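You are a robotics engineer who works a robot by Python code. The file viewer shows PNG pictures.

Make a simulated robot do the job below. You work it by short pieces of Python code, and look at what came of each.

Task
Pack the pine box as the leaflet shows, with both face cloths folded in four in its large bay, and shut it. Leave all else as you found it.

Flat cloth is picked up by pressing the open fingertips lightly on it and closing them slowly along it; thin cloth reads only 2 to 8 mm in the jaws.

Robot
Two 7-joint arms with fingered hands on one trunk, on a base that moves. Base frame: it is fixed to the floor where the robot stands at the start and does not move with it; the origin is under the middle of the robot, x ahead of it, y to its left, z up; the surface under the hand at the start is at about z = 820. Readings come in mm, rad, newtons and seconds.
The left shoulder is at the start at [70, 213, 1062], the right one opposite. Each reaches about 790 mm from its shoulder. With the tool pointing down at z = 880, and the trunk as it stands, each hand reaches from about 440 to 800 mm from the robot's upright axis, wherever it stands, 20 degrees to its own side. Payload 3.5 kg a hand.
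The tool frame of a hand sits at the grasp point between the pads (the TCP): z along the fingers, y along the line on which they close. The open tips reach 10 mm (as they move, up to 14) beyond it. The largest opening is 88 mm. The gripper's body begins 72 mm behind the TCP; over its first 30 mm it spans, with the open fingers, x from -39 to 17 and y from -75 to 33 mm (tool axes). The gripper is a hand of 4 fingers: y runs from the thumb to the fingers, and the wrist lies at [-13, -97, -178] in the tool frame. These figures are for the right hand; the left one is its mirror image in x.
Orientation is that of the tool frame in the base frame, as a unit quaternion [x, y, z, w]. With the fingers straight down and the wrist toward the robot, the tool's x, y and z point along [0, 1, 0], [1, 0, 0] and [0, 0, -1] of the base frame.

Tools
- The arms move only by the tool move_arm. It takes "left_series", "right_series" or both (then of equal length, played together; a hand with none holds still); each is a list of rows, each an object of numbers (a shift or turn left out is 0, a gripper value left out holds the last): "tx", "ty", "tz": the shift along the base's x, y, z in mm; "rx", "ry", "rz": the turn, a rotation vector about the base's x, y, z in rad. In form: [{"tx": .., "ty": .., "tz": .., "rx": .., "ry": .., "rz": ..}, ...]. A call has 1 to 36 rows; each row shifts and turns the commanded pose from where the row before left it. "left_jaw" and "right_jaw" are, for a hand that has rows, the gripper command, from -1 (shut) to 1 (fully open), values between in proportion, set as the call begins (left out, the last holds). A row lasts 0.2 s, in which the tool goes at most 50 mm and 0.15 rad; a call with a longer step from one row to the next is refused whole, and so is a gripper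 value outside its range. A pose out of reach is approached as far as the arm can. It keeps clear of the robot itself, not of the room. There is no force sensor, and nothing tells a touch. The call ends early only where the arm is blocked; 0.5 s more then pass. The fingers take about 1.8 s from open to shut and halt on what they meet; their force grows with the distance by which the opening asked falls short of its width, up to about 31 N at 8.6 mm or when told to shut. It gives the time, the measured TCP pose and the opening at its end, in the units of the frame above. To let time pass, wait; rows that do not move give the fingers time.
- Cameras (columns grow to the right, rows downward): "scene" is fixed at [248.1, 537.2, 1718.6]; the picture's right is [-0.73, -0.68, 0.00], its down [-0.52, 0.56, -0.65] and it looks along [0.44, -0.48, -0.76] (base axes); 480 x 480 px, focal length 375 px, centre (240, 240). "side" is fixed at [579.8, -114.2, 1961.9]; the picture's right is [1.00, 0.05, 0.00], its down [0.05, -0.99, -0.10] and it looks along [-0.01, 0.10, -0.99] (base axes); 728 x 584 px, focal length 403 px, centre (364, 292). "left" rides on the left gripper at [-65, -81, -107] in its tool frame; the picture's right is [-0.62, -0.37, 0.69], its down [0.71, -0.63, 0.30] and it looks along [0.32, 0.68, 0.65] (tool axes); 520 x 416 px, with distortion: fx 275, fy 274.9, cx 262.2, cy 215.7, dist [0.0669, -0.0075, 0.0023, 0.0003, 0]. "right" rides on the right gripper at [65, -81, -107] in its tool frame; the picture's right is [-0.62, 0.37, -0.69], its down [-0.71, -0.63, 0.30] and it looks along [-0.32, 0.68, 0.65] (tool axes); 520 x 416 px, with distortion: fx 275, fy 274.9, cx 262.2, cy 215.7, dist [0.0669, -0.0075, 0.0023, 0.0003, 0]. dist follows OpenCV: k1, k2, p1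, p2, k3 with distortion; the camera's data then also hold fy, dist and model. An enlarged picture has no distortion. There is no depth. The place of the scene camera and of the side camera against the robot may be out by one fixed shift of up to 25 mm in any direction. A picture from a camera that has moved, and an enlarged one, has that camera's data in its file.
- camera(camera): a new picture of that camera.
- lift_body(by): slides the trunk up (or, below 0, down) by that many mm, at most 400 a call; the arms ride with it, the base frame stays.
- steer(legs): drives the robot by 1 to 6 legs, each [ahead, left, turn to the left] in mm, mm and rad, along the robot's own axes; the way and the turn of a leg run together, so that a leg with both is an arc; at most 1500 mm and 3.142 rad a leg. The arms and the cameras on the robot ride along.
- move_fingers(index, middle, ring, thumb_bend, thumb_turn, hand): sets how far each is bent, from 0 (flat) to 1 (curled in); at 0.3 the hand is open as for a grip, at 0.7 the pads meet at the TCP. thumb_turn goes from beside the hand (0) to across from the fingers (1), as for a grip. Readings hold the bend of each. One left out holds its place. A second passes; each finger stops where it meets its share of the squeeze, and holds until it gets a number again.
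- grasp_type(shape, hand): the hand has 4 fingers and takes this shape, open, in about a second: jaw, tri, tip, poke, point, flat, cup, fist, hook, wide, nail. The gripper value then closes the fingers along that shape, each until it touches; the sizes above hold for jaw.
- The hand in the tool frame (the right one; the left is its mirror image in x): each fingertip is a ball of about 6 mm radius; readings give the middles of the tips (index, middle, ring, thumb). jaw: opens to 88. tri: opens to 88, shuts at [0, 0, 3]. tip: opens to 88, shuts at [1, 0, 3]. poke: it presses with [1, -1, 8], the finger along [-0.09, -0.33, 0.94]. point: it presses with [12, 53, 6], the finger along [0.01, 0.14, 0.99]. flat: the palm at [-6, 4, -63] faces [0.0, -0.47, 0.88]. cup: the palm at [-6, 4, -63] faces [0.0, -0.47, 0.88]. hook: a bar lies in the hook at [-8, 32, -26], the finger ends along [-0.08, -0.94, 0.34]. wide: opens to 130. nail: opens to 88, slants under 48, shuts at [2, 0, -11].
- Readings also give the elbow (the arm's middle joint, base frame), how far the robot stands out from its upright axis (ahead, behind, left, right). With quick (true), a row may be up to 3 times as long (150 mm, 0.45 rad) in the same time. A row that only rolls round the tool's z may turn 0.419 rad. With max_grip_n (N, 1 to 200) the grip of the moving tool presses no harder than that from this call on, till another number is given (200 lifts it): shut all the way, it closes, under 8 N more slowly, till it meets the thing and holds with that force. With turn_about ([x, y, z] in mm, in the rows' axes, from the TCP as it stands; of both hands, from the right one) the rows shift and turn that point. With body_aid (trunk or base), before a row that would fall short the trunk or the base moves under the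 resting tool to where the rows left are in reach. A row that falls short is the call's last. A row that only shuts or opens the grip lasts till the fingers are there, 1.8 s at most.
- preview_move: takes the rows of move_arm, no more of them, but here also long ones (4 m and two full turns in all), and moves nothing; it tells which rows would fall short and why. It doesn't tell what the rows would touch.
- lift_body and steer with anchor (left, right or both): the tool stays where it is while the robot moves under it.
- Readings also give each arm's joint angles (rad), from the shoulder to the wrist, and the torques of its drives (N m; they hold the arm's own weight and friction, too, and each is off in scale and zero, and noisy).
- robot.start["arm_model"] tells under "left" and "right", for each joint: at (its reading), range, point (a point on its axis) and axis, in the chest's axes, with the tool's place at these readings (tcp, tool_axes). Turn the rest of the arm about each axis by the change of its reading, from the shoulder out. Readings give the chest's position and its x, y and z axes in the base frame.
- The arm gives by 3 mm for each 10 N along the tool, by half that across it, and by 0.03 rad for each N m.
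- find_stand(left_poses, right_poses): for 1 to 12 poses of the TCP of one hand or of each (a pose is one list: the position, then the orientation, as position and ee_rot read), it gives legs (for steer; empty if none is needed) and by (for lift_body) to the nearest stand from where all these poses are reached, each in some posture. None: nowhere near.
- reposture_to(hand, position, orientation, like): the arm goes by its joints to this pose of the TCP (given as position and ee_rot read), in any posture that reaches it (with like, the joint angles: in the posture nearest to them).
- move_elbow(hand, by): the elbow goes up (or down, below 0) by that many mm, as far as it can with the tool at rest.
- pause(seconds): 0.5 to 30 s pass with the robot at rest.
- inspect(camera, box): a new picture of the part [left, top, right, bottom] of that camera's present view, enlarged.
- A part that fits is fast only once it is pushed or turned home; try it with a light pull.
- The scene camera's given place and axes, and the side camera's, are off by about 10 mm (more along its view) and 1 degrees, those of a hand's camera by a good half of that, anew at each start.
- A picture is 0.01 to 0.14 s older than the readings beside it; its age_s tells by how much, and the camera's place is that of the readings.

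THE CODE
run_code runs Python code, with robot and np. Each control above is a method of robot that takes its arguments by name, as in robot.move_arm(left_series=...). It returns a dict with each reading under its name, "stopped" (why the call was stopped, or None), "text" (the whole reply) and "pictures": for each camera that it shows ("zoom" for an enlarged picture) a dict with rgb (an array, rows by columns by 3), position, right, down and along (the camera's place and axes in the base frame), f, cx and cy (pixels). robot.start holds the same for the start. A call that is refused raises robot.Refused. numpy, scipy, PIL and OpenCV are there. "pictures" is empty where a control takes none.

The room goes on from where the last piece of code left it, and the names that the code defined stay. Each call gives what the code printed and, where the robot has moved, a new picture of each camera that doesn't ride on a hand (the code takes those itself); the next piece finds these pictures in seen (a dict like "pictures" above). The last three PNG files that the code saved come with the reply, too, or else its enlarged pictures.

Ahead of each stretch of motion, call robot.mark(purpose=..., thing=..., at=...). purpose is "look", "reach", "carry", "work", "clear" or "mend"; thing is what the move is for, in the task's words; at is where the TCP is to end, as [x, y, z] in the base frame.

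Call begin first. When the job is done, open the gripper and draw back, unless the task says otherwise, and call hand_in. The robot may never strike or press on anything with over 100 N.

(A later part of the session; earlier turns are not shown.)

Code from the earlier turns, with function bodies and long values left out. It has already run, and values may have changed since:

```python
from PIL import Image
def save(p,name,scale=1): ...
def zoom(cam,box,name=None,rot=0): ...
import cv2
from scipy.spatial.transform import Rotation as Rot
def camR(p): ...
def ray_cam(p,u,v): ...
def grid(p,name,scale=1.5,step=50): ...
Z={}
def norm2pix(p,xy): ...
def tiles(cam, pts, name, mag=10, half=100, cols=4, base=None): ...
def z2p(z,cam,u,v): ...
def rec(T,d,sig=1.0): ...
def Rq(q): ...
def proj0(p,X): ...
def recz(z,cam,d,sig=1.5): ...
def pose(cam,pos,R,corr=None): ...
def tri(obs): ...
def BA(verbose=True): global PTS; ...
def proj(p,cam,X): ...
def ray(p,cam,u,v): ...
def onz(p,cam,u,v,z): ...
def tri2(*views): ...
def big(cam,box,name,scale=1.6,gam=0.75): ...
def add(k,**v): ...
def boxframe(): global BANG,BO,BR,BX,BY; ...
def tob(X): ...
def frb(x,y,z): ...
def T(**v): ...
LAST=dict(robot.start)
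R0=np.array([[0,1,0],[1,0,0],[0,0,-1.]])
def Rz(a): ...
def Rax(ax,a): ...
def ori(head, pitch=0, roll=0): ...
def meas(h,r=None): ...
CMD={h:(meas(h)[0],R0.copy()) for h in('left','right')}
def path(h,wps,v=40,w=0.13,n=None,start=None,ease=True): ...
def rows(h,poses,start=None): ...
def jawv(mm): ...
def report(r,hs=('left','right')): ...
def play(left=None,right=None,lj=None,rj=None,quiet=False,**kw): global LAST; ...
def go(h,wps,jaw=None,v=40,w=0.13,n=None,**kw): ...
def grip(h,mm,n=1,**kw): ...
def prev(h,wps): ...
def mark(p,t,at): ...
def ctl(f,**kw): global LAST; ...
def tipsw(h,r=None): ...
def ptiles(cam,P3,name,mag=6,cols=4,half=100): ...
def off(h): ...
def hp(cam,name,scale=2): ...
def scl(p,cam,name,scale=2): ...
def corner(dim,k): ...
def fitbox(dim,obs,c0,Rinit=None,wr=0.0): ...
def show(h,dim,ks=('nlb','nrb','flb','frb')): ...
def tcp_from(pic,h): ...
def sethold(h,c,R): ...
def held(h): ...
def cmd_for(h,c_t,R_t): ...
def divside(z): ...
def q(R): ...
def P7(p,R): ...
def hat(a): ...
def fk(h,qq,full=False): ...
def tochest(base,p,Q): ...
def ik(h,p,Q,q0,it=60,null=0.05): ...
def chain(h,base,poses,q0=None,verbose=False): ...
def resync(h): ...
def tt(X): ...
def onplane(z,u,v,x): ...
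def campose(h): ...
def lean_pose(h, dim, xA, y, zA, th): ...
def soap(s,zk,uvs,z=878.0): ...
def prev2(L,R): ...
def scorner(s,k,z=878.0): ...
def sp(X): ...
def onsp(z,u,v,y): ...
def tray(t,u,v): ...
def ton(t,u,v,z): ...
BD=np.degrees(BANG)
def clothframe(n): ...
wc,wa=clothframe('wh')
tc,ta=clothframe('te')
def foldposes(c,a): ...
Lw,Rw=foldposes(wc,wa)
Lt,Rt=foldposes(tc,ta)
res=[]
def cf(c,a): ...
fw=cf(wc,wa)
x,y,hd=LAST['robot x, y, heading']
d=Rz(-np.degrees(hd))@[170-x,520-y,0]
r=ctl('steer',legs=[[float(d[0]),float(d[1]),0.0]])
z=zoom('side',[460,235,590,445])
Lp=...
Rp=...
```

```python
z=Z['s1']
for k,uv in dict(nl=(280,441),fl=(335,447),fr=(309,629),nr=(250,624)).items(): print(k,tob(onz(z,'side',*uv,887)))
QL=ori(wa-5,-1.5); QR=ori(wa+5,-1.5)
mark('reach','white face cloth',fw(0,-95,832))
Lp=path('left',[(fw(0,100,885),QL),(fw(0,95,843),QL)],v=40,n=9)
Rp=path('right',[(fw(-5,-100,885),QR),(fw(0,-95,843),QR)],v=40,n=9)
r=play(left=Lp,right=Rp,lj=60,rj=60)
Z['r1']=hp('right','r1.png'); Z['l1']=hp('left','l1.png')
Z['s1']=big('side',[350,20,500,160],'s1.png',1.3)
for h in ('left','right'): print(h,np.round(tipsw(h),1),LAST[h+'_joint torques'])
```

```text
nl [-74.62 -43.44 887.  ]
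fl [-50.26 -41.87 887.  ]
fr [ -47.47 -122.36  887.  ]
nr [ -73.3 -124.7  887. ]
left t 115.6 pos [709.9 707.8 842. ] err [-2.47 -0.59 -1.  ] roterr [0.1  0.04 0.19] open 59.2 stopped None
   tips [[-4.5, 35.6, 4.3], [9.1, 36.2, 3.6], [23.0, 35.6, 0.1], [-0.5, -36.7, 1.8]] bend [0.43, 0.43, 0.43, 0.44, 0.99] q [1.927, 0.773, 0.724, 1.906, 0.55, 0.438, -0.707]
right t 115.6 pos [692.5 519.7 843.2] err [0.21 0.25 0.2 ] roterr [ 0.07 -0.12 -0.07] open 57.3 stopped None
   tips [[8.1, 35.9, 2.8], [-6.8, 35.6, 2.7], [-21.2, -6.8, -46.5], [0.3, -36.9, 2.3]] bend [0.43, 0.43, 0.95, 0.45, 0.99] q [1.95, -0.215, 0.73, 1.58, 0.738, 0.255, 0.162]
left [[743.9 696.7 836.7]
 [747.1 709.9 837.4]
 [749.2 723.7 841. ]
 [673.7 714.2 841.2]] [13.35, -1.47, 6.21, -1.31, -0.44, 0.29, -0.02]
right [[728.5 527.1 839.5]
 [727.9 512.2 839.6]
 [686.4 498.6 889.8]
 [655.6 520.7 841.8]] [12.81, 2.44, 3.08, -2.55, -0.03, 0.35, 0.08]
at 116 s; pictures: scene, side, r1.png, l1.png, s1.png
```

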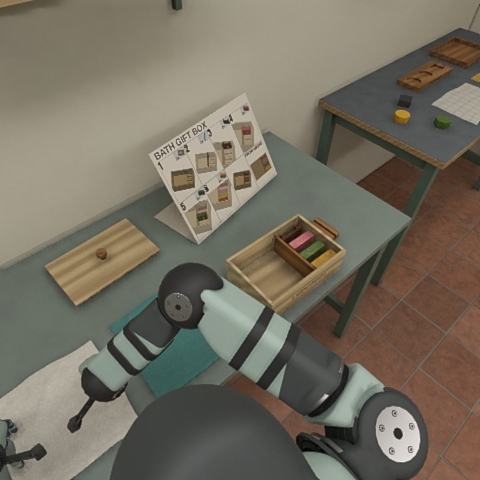

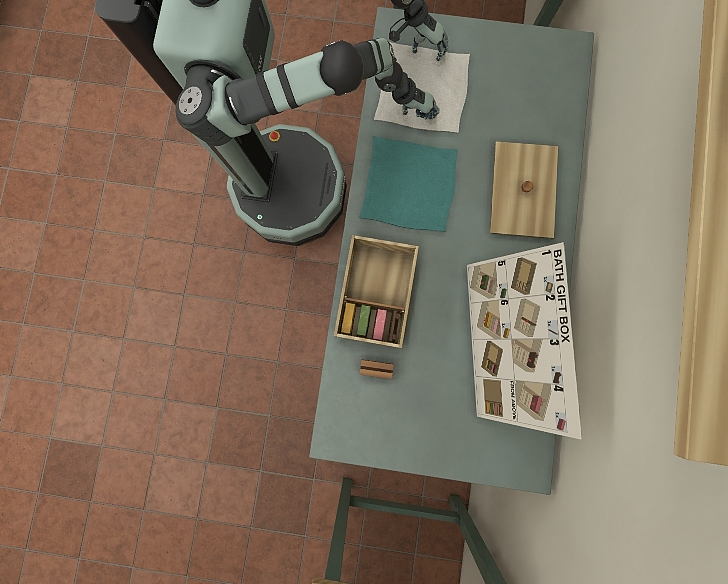

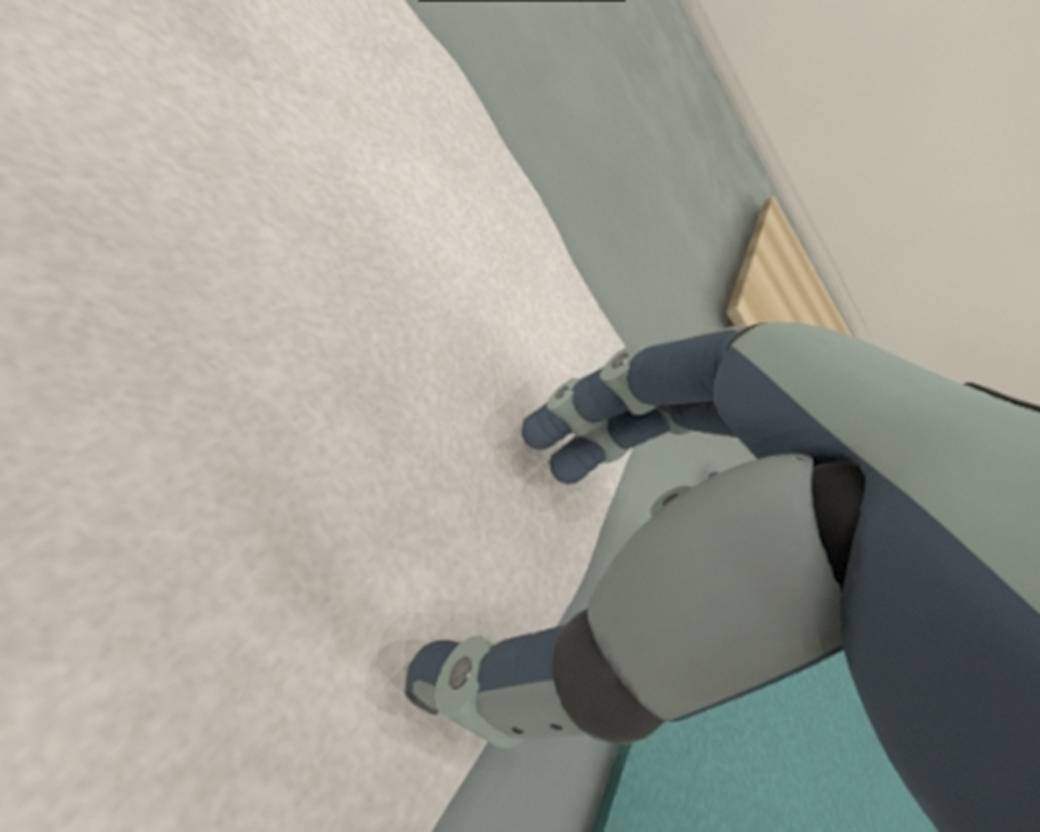

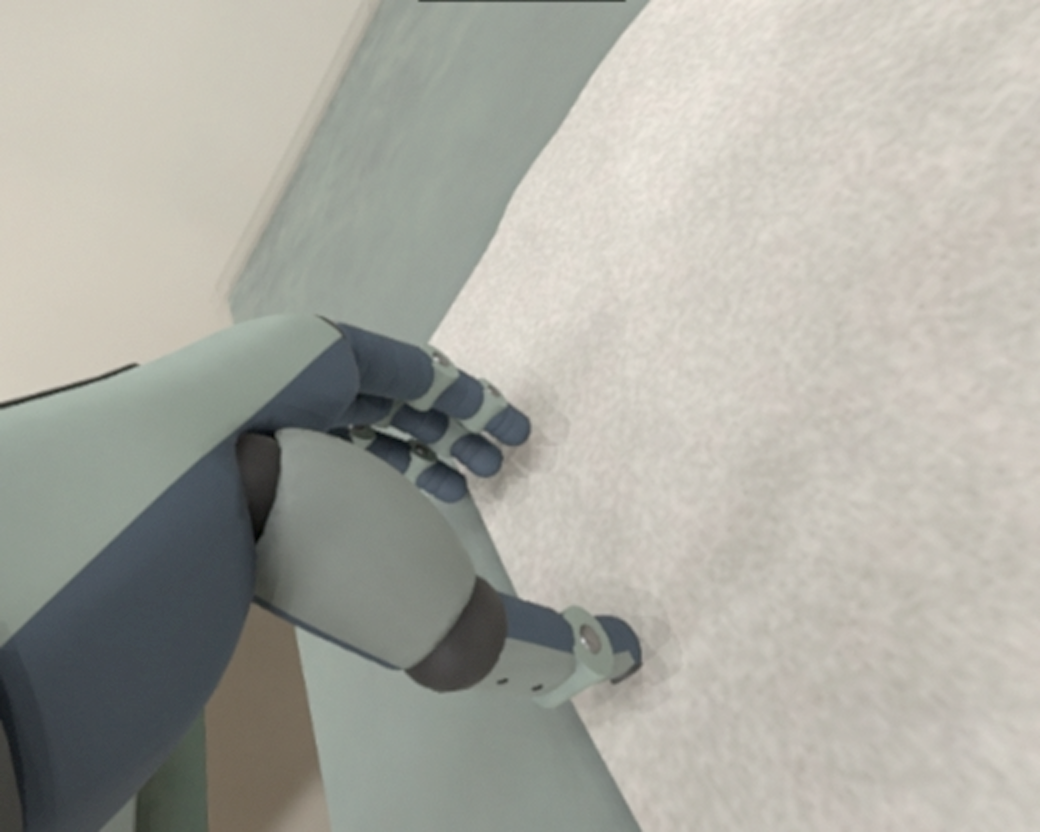

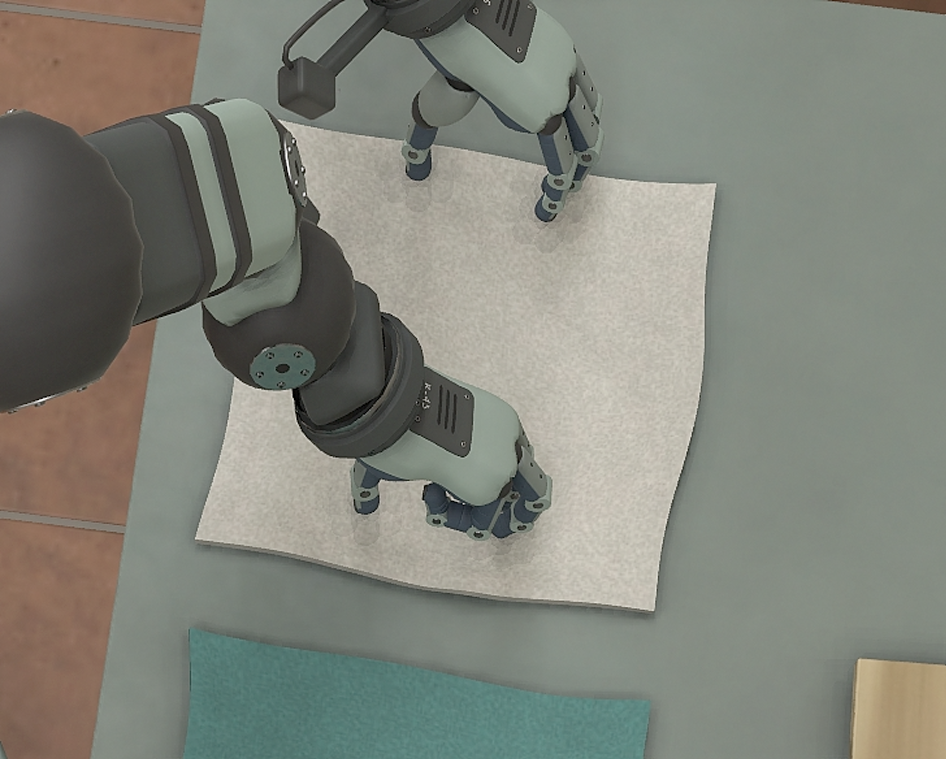

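```python
z=Z['s1']; im=z['rgb'].copy()
for h in ('left','right'):
    for X in tipsw(h):
        u,v=proj(z,'side',X); cv2.circle(im,(int(round(u)),int(round(v))),2,(255,0,0),-1)
for y in np.arange(-125,126,25):
    u,v=proj(z,'side',fw(0,y,823.6)); cv2.circle(im,(int(round(u)),int(round(v))),2,(0,0,255),-1)
Image.fromarray(im).save('s1o.png')
print('wh_fr via right cam',onz(Z['r1'],'right',632,365,823.6))
print('wh_fl via left cam',onz(Z['l1'],'left',430,344,823.6),PTS['wh_fl'], T(l1=(430,344),s1=(716.5,184)))
print('wh_fl side',onz(z,'side',716.5,184,823.6),'wh_nr',onz(z,'side',195,540,823.6),PTS['wh_nr'])
```

```text
wh_fr via right cam [810.32 495.98 823.6 ]
wh_fl via left cam [837.71 699.44 823.6 ] [840.89 724.25 823.6 ] (array([835.32, 706.01, 832.14]), np.float64(9.696645861696743))
wh_fl side [840.62 724.12 823.6 ] wh_nr [564.24 503.09 823.6 ] [564.24 504.1  823.37]
at 116 s; pictures: s1o.png
```

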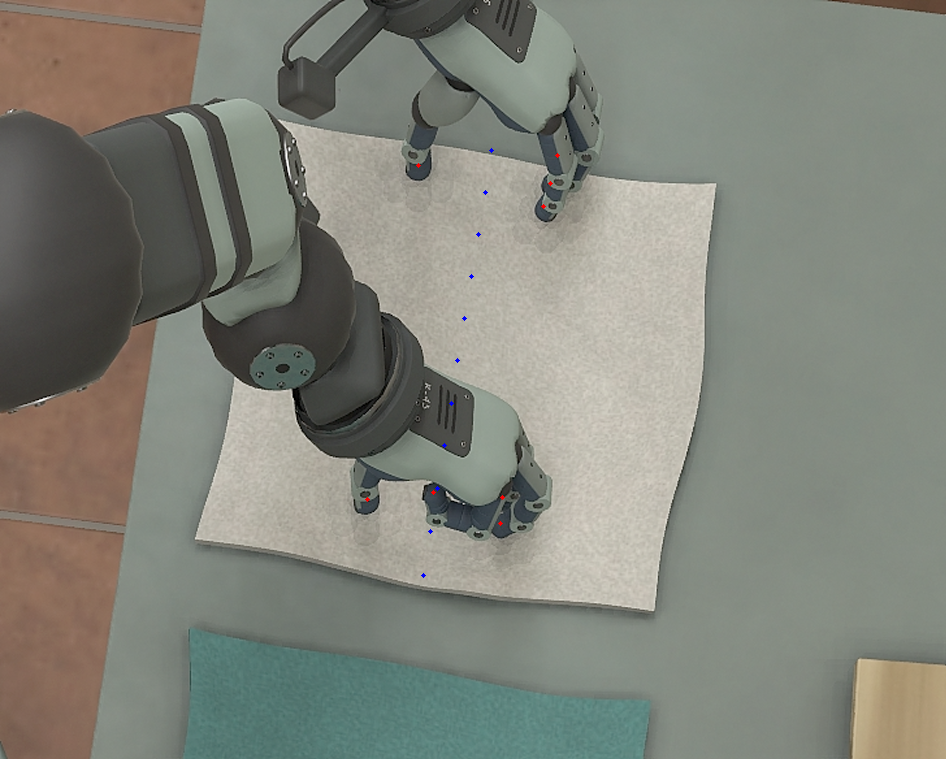

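```python
QL=ori(wa-5,1.5); QR=ori(wa+5,0.4)
mark('reach','white face cloth',fw(0,-98,830))
Lp=[(fw(1,92.5,838),QL),(fw(1.5,92,833.5),QL),(fw(1.5,92,830.3),QL)]
Rp=[(fw(0,-97.5,838),QR),(fw(0,-98,833),QR),(fw(0,-98,829.8),QR)]
r=play(left=Lp,right=Rp)
Z['r1']=hp('right','r1.png'); Z['l1']=hp('left','l1.png')
for h in ('left','right'): print(h,np.round(tipsw(h),1),LAST[h+'_joint torques'])
```

```text
left t 116.5 pos [712.5 706.1 832.5] err [-1.04  0.85  2.2 ] roterr [-0.    0.2   0.19] open 59.1 stopped None
   tips [[-4.5, 35.6, 4.3], [9.1, 36.2, 3.6], [23.0, 35.6, 0.1], [-0.5, -36.7, 1.8]] bend [0.43, 0.43, 0.43, 0.44, 0.99] q [1.888, 0.782, 0.71, 1.911, 0.468, 0.511, -0.747]
right t 116.5 pos [690.  516.  832.6] err [-1.98 -0.47  2.8 ] roterr [ 0.17 -0.09 -0.07] open 57.4 stopped None
   tips [[8.1, 35.9, 2.8], [-6.8, 35.6, 2.7], [-21.2, -6.8, -46.5], [0.3, -36.9, 2.3]] bend [0.43, 0.43, 0.95, 0.45, 0.99] q [1.923, -0.225, 0.705, 1.593, 0.733, 0.325, 0.183]
left [[746.7 694.9 829. ]
 [749.8 708.2 829.7]
 [751.8 722.  833.2]
 [676.4 712.5 829.9]] [10.84, -1.39, 4.6, -1.06, -0.18, 0.0, -0.1]
right [[726.1 523.4 830.1]
 [725.5 508.5 830.2]
 [682.4 494.8 879. ]
 [653.1 517.  830. ]] [10.92, 2.22, 1.88, -1.48, 0.1, 0.11, -0.09]
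at 117 s; pictures: scene, side, r1.png, l1.png
```

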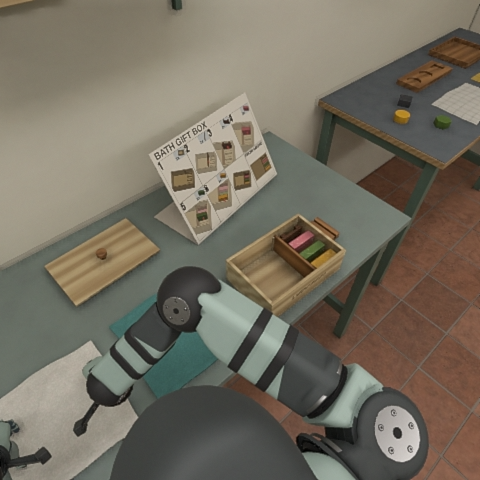

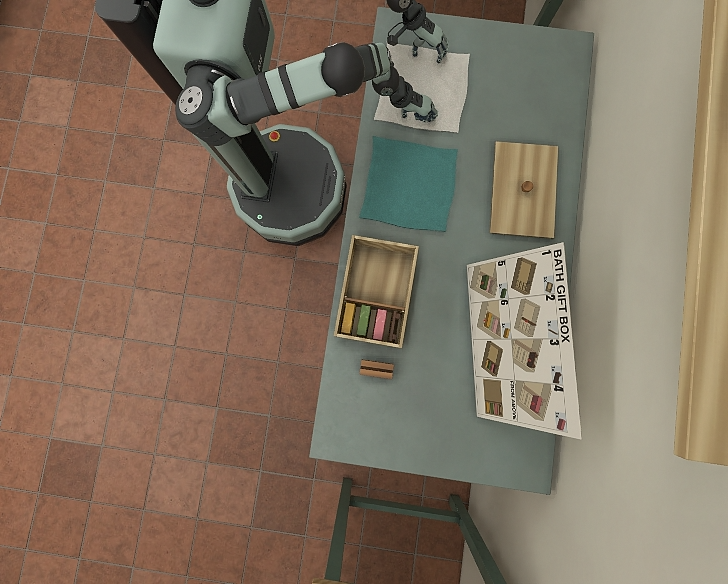

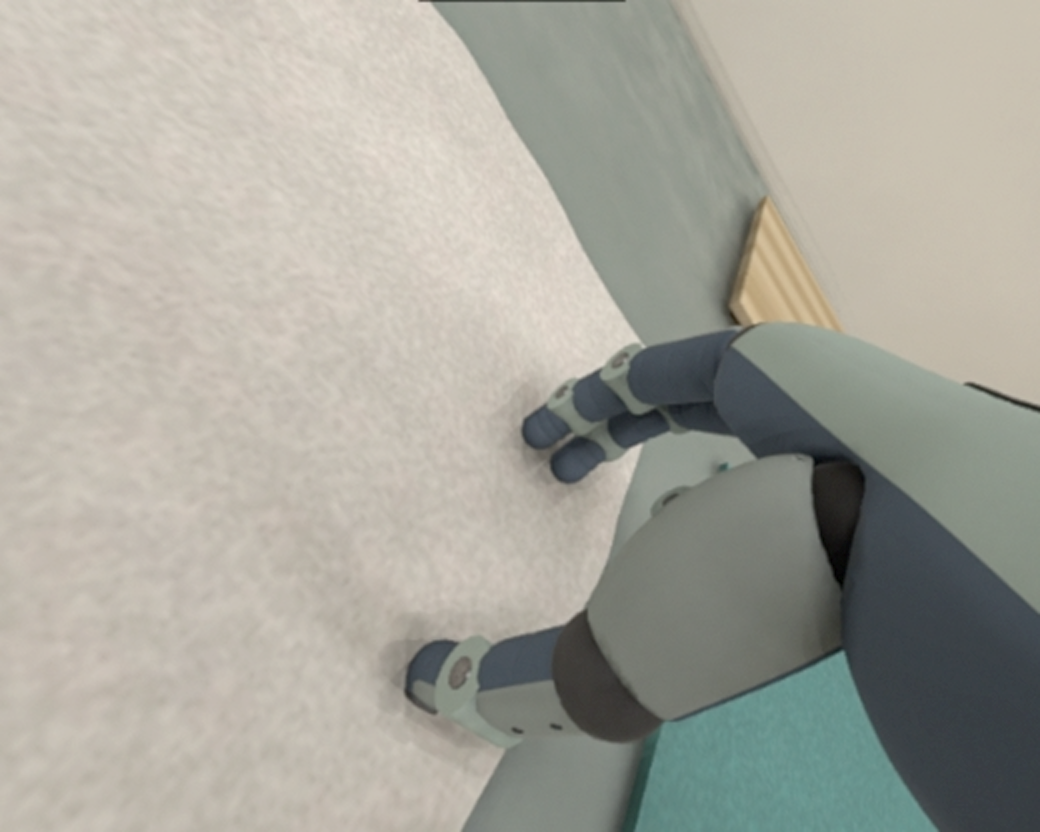

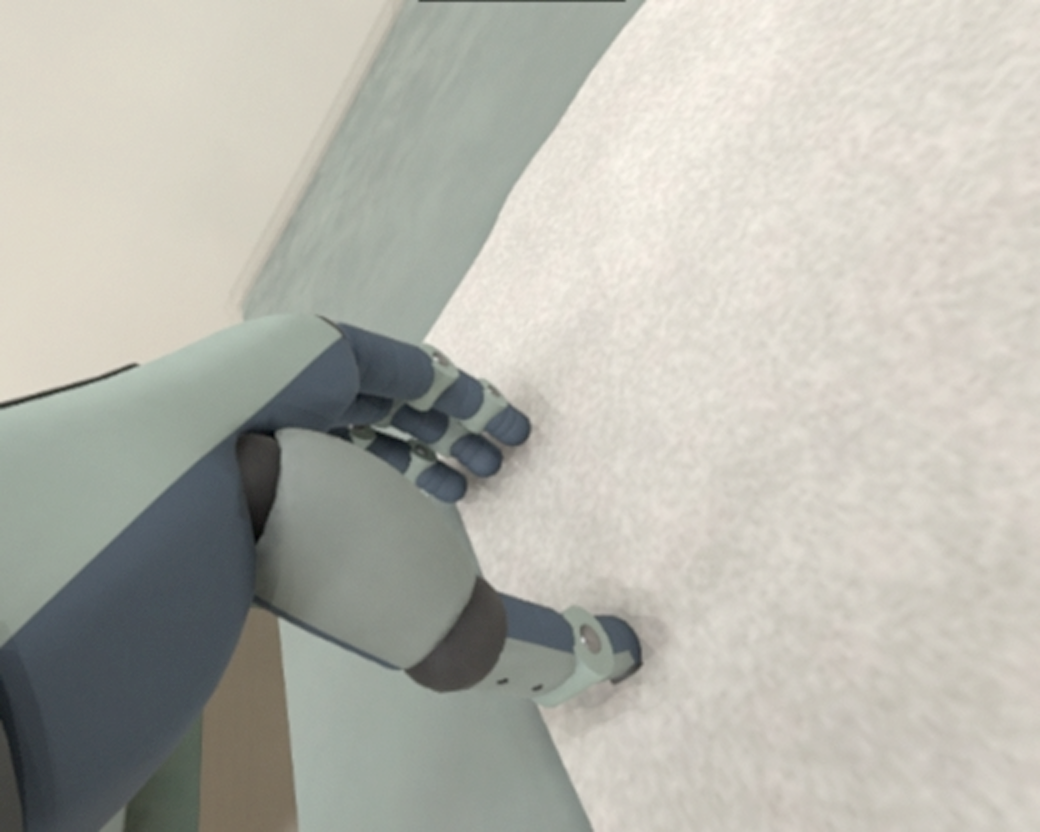

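```python
mark('work','white face cloth',CMD['right'][0])
pl,_=CMD['left']; pr,_=CMD['right']
Lp=[(pl-[0,0,0.7],QL)]*11; Rp=[(pr-[0,0,0.7],QR)]*11
r=play(left=Lp,right=Rp,lj=0,rj=0,max_grip_n=7)
Z['r1']=hp('right','r1.png'); Z['l1']=hp('left','l1.png')
Z['s1']=big('side',[350,20,500,160],'s1.png',1.3)
for h in ('left','right'): print(h,np.round(tipsw(h),1),LAST[h+'_joint torques'])
```

```text
left t 119.2 pos [711.6 703.  832.9] err [-1.94 -2.25  3.3 ] roterr [-0.09  0.13  0.19] open 0.1 stopped None
   tips [[-5.9, 1.8, 4.4], [9.0, 2.8, 4.3], [24.3, -0.9, 0.8], [0.0, -12.8, 3.7]] bend [0.7, 0.71, 0.72, 0.7, 1.0] q [1.888, 0.78, 0.71, 1.911, 0.469, 0.51, -0.745]
right t 119.2 pos [691.2 516.3 832.9] err [-0.78 -0.17  3.8 ] roterr [ 0.25 -0.17 -0.07] open 0.1 stopped None
   tips [[8.0, 2.1, 4.8], [-6.9, 4.3, 4.0], [-21.2, -6.8, -46.5], [0.4, -13.0, 3.4]] bend [0.7, 0.7, 0.95, 0.67, 1.0] q [1.923, -0.225, 0.705, 1.588, 0.731, 0.321, 0.18]
left [[712.4 696.8 828.6]
 [716.1 711.3 828.7]
 [715.3 727.  832. ]
 [699.1 705.4 828.9]] [10.06, -1.89, 3.67, -1.1, 0.24, -0.11, -0.04]
right [[693.5 524.3 828.2]
 [695.4 509.3 828.9]
 [683.5 495.  879.2]
 [678.2 517.  829.4]] [10.55, 2.55, 1.85, -1.23, 0.15, -0.25, -0.08]
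at 120 s; pictures: scene, side, r1.png, l1.png, s1.png
```

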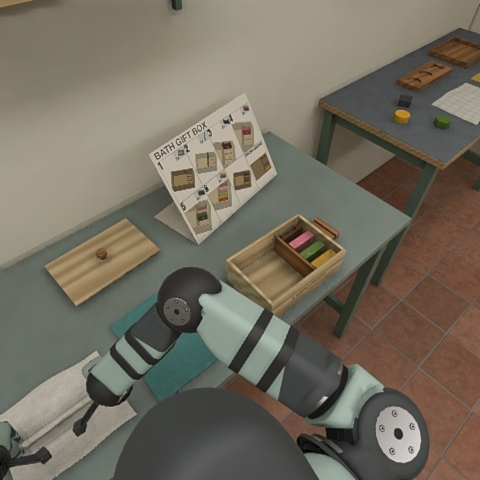

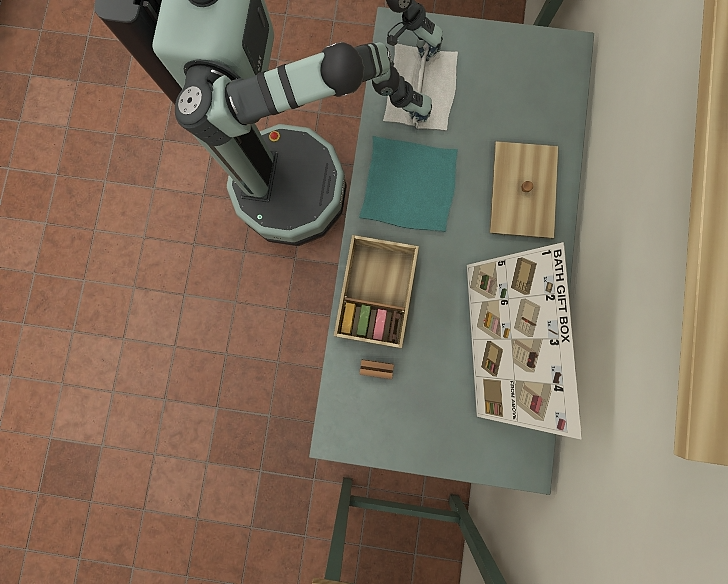

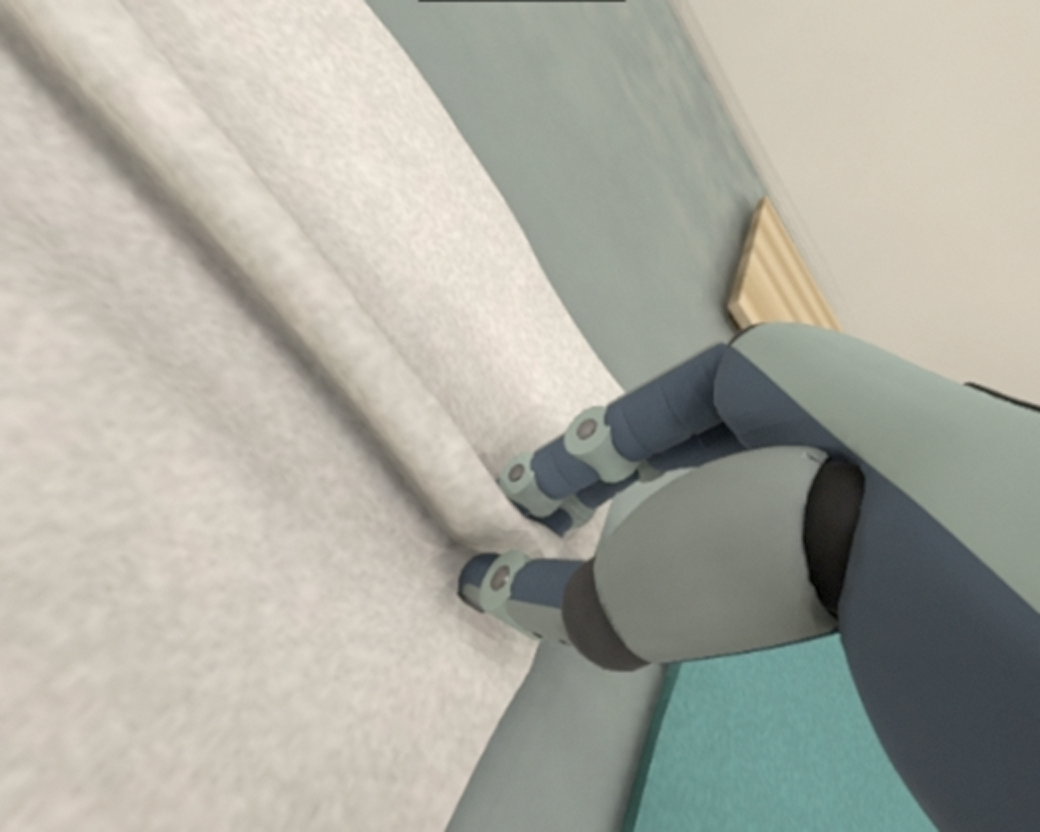

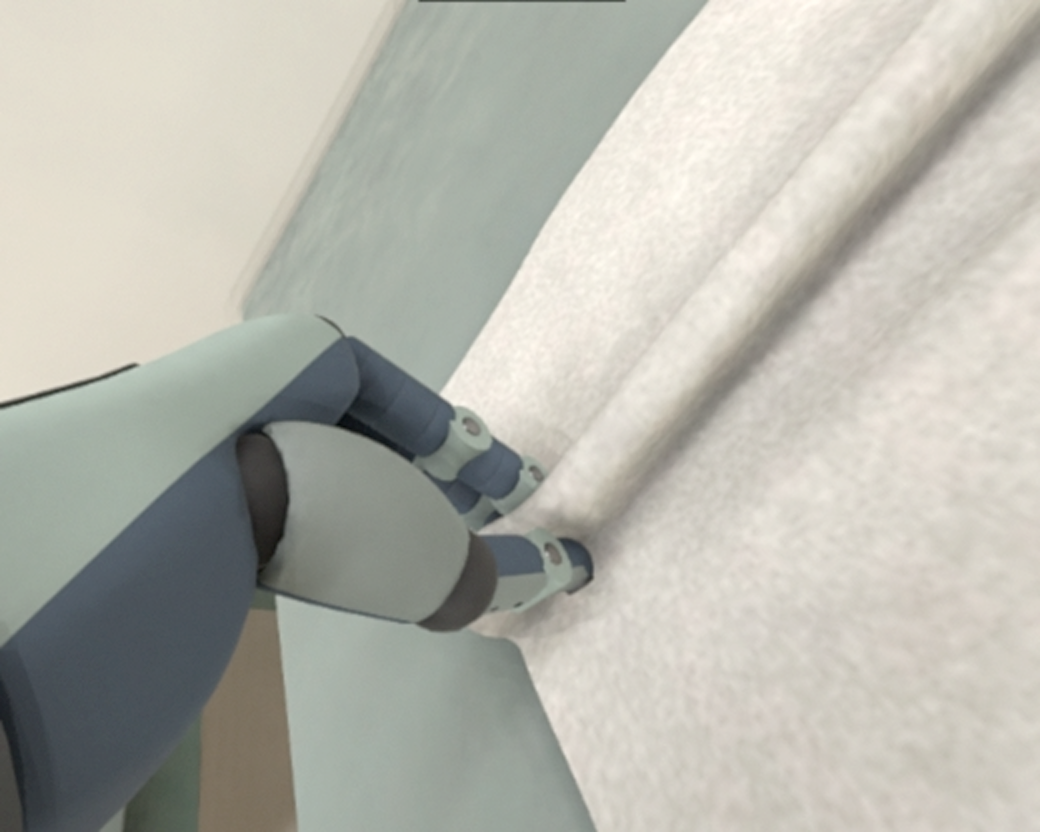

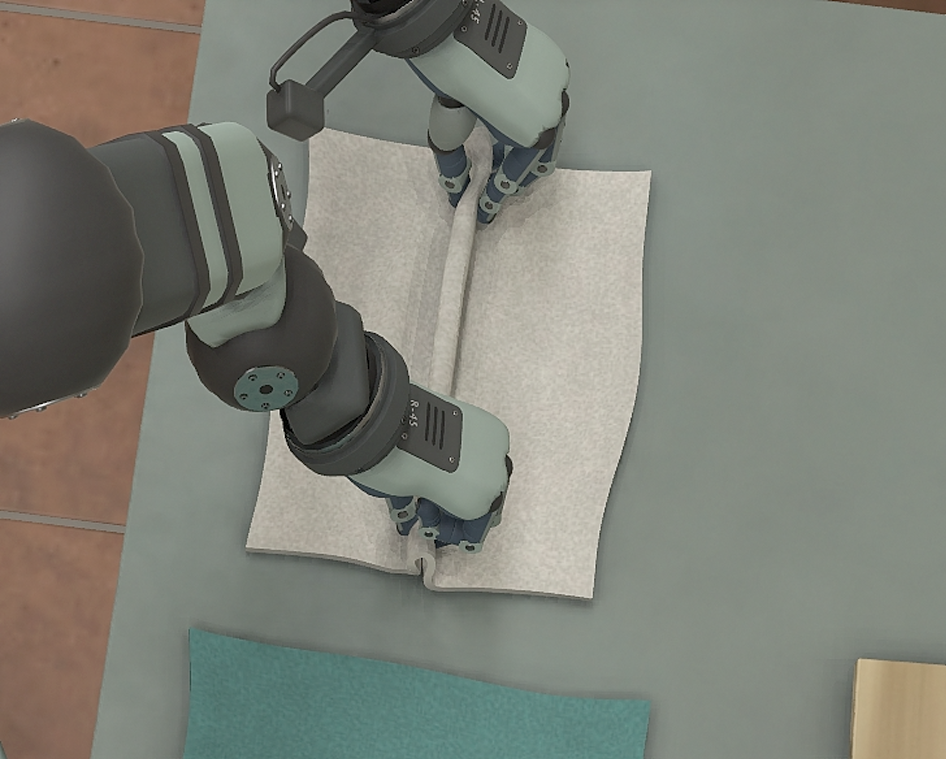

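```python
mark('work','white face cloth',fw(60,-98,935))
Lp=path('left',[(fw(5,92,860),QL),(fw(61,92,935),ori(wa-5,6))],v=20,n=8)
Rp=path('right',[(fw(4,-98,860),QR),(fw(60,-98,935),ori(wa+5,6))],v=20,n=8)
r=play(left=Lp,right=Rp)
Z['r1']=hp('right','r1.png')
Z['s1']=big('side',[350,0,500,140],'s1.png',1.3)
Z['c1']=big('scene',[0,320,160,480],'c1.png',1.6)
```

```text
left t 121.9 pos [772.  699.  934.5] err [-0.71  0.04 -0.5 ] roterr [0.1  0.13 0.02] open 0.1 stopped None
   tips [[-6.1, 1.8, 3.5], [9.9, 1.8, 3.5], [22.3, -1.8, 0.8], [0.0, -11.5, 3.1]] bend [0.7, 0.71, 0.72, 0.7, 1.0] q [2.084, 0.752, 0.801, 1.817, 0.623, 0.326, -0.705]
right t 121.9 pos [754.1 509.1 935.7] err [ 2.46 -1.03  0.7 ] roterr [0.06 0.   0.01] open 0.1 stopped None
   tips [[7.1, 1.4, 4.4], [-7.0, 2.8, 3.4], [-21.2, -2.8, -54.6], [0.8, -12.8, 2.6]] bend [0.69, 0.71, 1.0, 0.68, 1.0] q [2.119, -0.169, 0.749, 1.517, 0.724, 0.168, 0.075]
at 123 s; pictures: scene, side, r1.png, s1.png, c1.png
```

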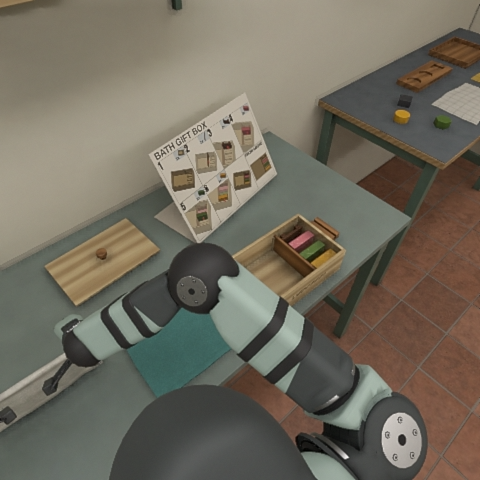

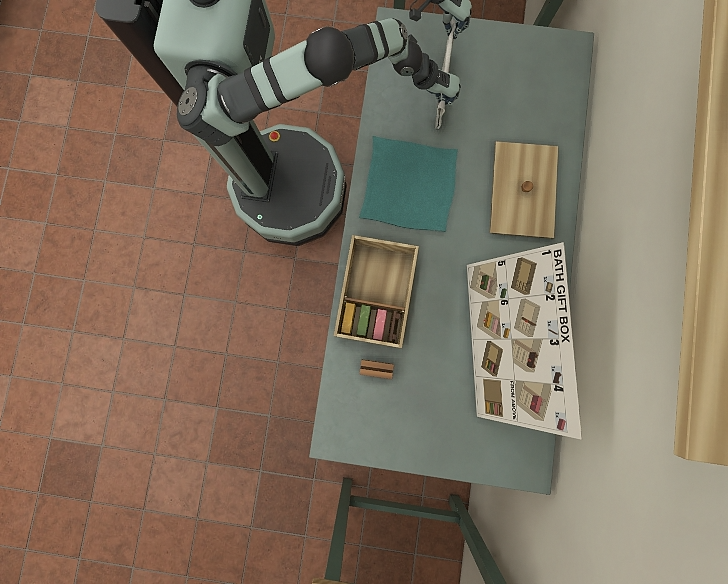

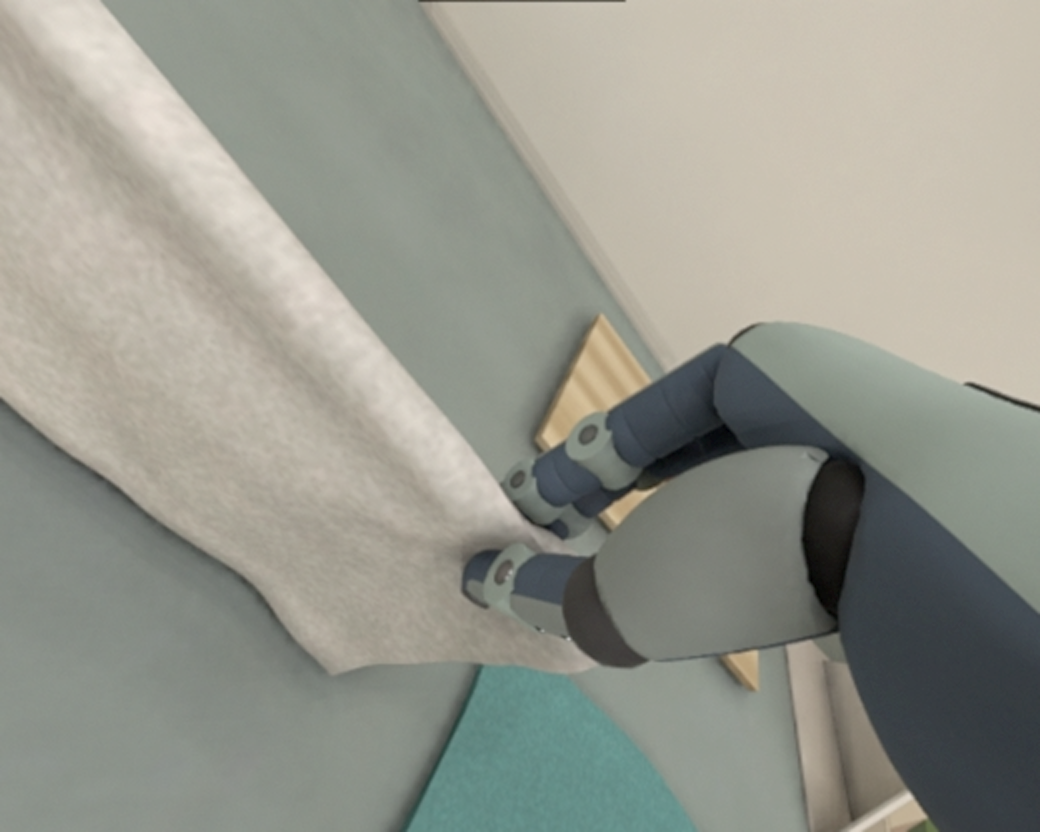

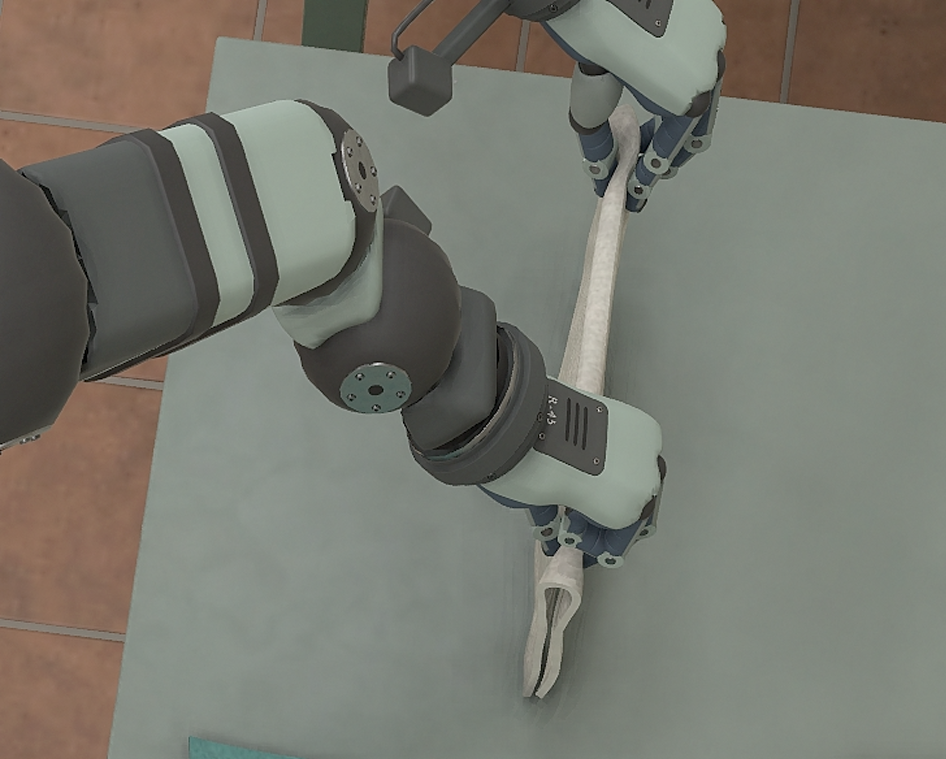

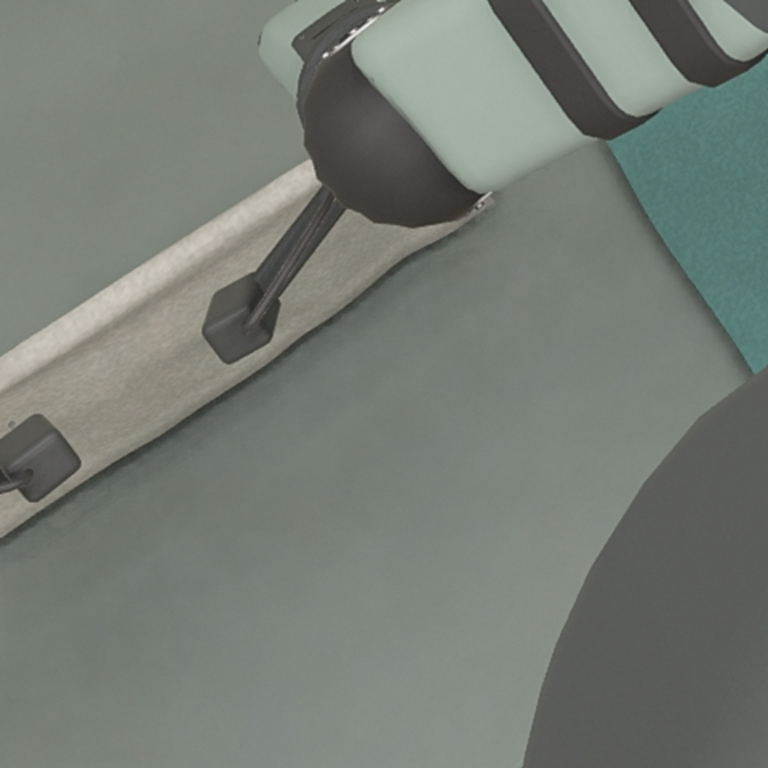

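```python
X,e=T(r1=(333,674),s1=(526,697),c1=(493,205)); print(X,e,Rz(-wa)@(X-wc))
for uv in [(0,400),(130,497),(250,583)]:
    P,d=ray(Z['r1'],'right',*uv); P2=Rz(-wa)@(P-wc); d2=Rz(-wa)@d
    for xx in (50,55): t=(xx-P2[0])/d2[0]; print(xx,(P2+t*d2+[0,0,wc[2]]).round(1),end=' ')
    print()
```

```text
[745.82 486.93 820.47] 1.2643406748550654 [  56.66 -121.68   -3.09]
50 [ 50.   13.9 818.1] 55 [ 55.   17.3 805.2] 
50 [ 50.  -29.7 827.5] 55 [ 55.  -29.  815.1] 
50 [ 50.  -72.9 840.3] 55 [ 55.  -74.9 828.7]
at 123 s; pictures: none, as the robot has not moved
```

```python
def lay1(f,a,x0,yl=92,yr=-98):
    W=[(x0-18,928,9),(x0-60,888,13),(x0-92,853,14),(x0-104,843,14)]
    L=[(f(x+1,yl,z),ori(a-5,p)) for x,z,p in W]; R=[(f(x,yr,z),ori(a+5,p)) for x,z,p in W]
    return L,R
L,R=lay1(fw,wa,60)
prev2(L+[(fw(-80,92,855),ori(wa-5,10)),(fw(-85,170,900),ori(wa-5,0))],R+[(fw(-80,-98,855),ori(wa+5,10)),(fw(-75,-90,895),ori(wa+25,0))])
base=(LAST['robot x, y, heading'][0],LAST['robot x, y, heading'][1],np.degrees(LAST['robot x, y, heading'][2]),LAST['chest position'][2])
chain('left',base,L+[(fw(-80,92,855),ori(wa-5,10)),(fw(-85,170,900),ori(wa-5,0))],verbose=True)
chain('right',base,R+[(fw(-80,-98,855),ori(wa+5,10)),(fw(-75,-90,895),ori(wa+25,0))],verbose=True)
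```

```text
every row is in reach
[755. 701. 928.] err 0.0 [ 2.01  0.86  0.88  1.91  0.62  0.46 -0.78] margin 0.61 j4 elbow [265. 422.  72.]
[713. 705. 888.] err 0.0 [ 1.87  1.    0.88  2.08  0.44  0.7  -0.94] margin 0.43 j4 elbow [243. 449.  35.]
[681. 709. 853.] err 0.0 [ 1.75  1.07  0.82  2.15  0.21  0.82 -1.13] margin 0.36 j4 elbow [230. 460.  10.]
[669. 710. 843.] err 0.0 [ 1.71  1.09  0.8   2.17  0.12  0.85 -1.2 ] margin 0.34 j4 elbow [225. 463.   2.]
[632. 714. 855.] err 0.0 [ 1.76  1.16  0.85  2.3   0.37  0.87 -1.06] margin 0.21 j4 elbow [206. 474.   8.]
[636. 792. 900.] err 0.0 [ 1.98  1.37  1.    2.22  0.87  0.44 -0.98] margin 0.30 j4 elbow [148. 497.  19.]
[734. 512. 928.] err 0.0 [ 1.93 -0.03  1.04  1.56  0.99  0.44 -0.05] margin 0.37 j2 elbow [ 348. -180.   91.]
[692. 516. 888.] err 0.0 [ 1.85 -0.07  1.01  1.72  1.09  0.67  0.16] margin 0.33 j2 elbow [ 353. -168.   67.]
[660. 520. 853.] err 0.0 [ 1.77 -0.14  0.97  1.77  1.17  0.78  0.33] margin 0.26 j2 elbow [ 354. -149.   42.]
[648. 521. 843.] err 0.0 [ 1.75 -0.17  0.95  1.79  1.2   0.8   0.39] margin 0.23 j2 elbow [ 353. -141.   36.]
[612. 525. 855.] err 0.0 [ 1.87 -0.25  0.93  1.92  1.22  0.66  0.57] margin 0.16 j2 elbow [ 340. -119.   68.]
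[618. 532. 895.] err 0.0 [ 1.93  0.07  1.07  1.94  0.9   0.46 -0.18] margin 0.47 j2 elbow [ 349. -210.   93.]
at 123 s; pictures: scene, side
```

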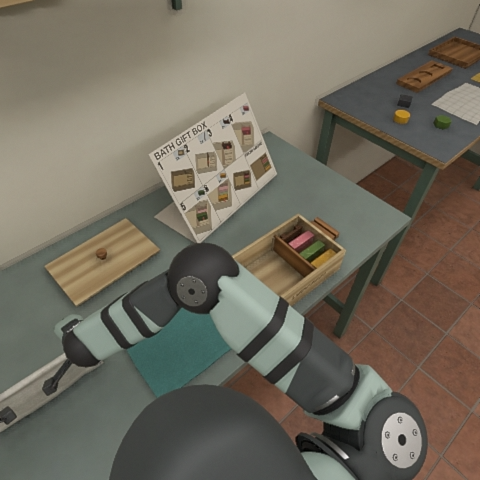

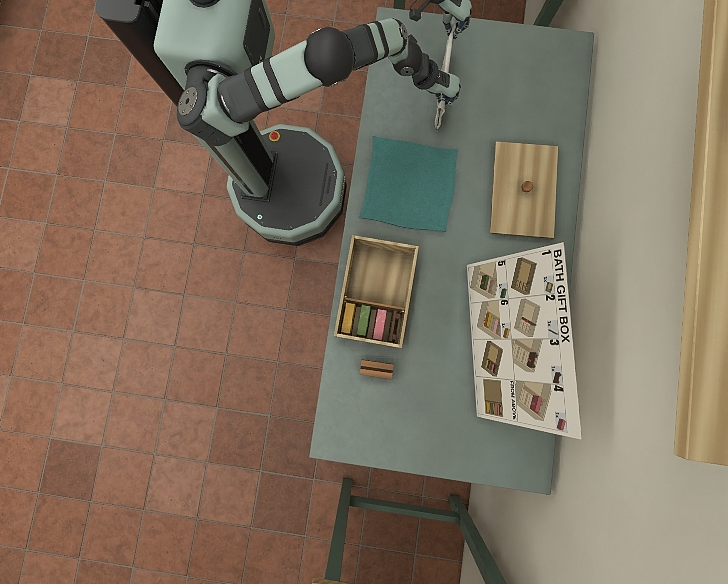

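```python
mark('work','white face cloth',R[-1][0])
r=play(left=path('left',L,n=10),right=path('right',R,n=10))
Z['r1']=hp('right','r1.png')
Z['s1']=big('side',[350,20,500,160],'s1.png',1.3)
```

```text
left t 125.8 pos [669.6 710.  843.8] err [0.31 0.05 0.8 ] roterr [0.11 0.19 0.36] open 0.1 stopped None
   tips [[-6.0, 2.0, 4.3], [9.9, 1.8, 3.5], [22.3, -1.8, 0.8], [-0.1, -12.0, 3.6]] bend [0.7, 0.71, 0.72, 0.7, 1.0] q [1.861, 0.998, 0.616, 2.19, 0.093, 0.862, -1.1]
right t 125.8 pos [647.5 521.6 843.9] err [-0.72  0.48  0.9 ] roterr [-0.02  0.03 -0.08] open 0.1 stopped None
   tips [[7.1, 1.4, 4.4], [-7.0, 2.8, 3.4], [-21.2, -2.8, -54.6], [-0.1, -10.9, 2.8]] bend [0.69, 0.71, 1.0, 0.68, 1.0] q [1.84, -0.234, 0.869, 1.827, 1.148, 0.744, 0.489]
at 126 s; pictures: scene, side, r1.png, s1.png
```

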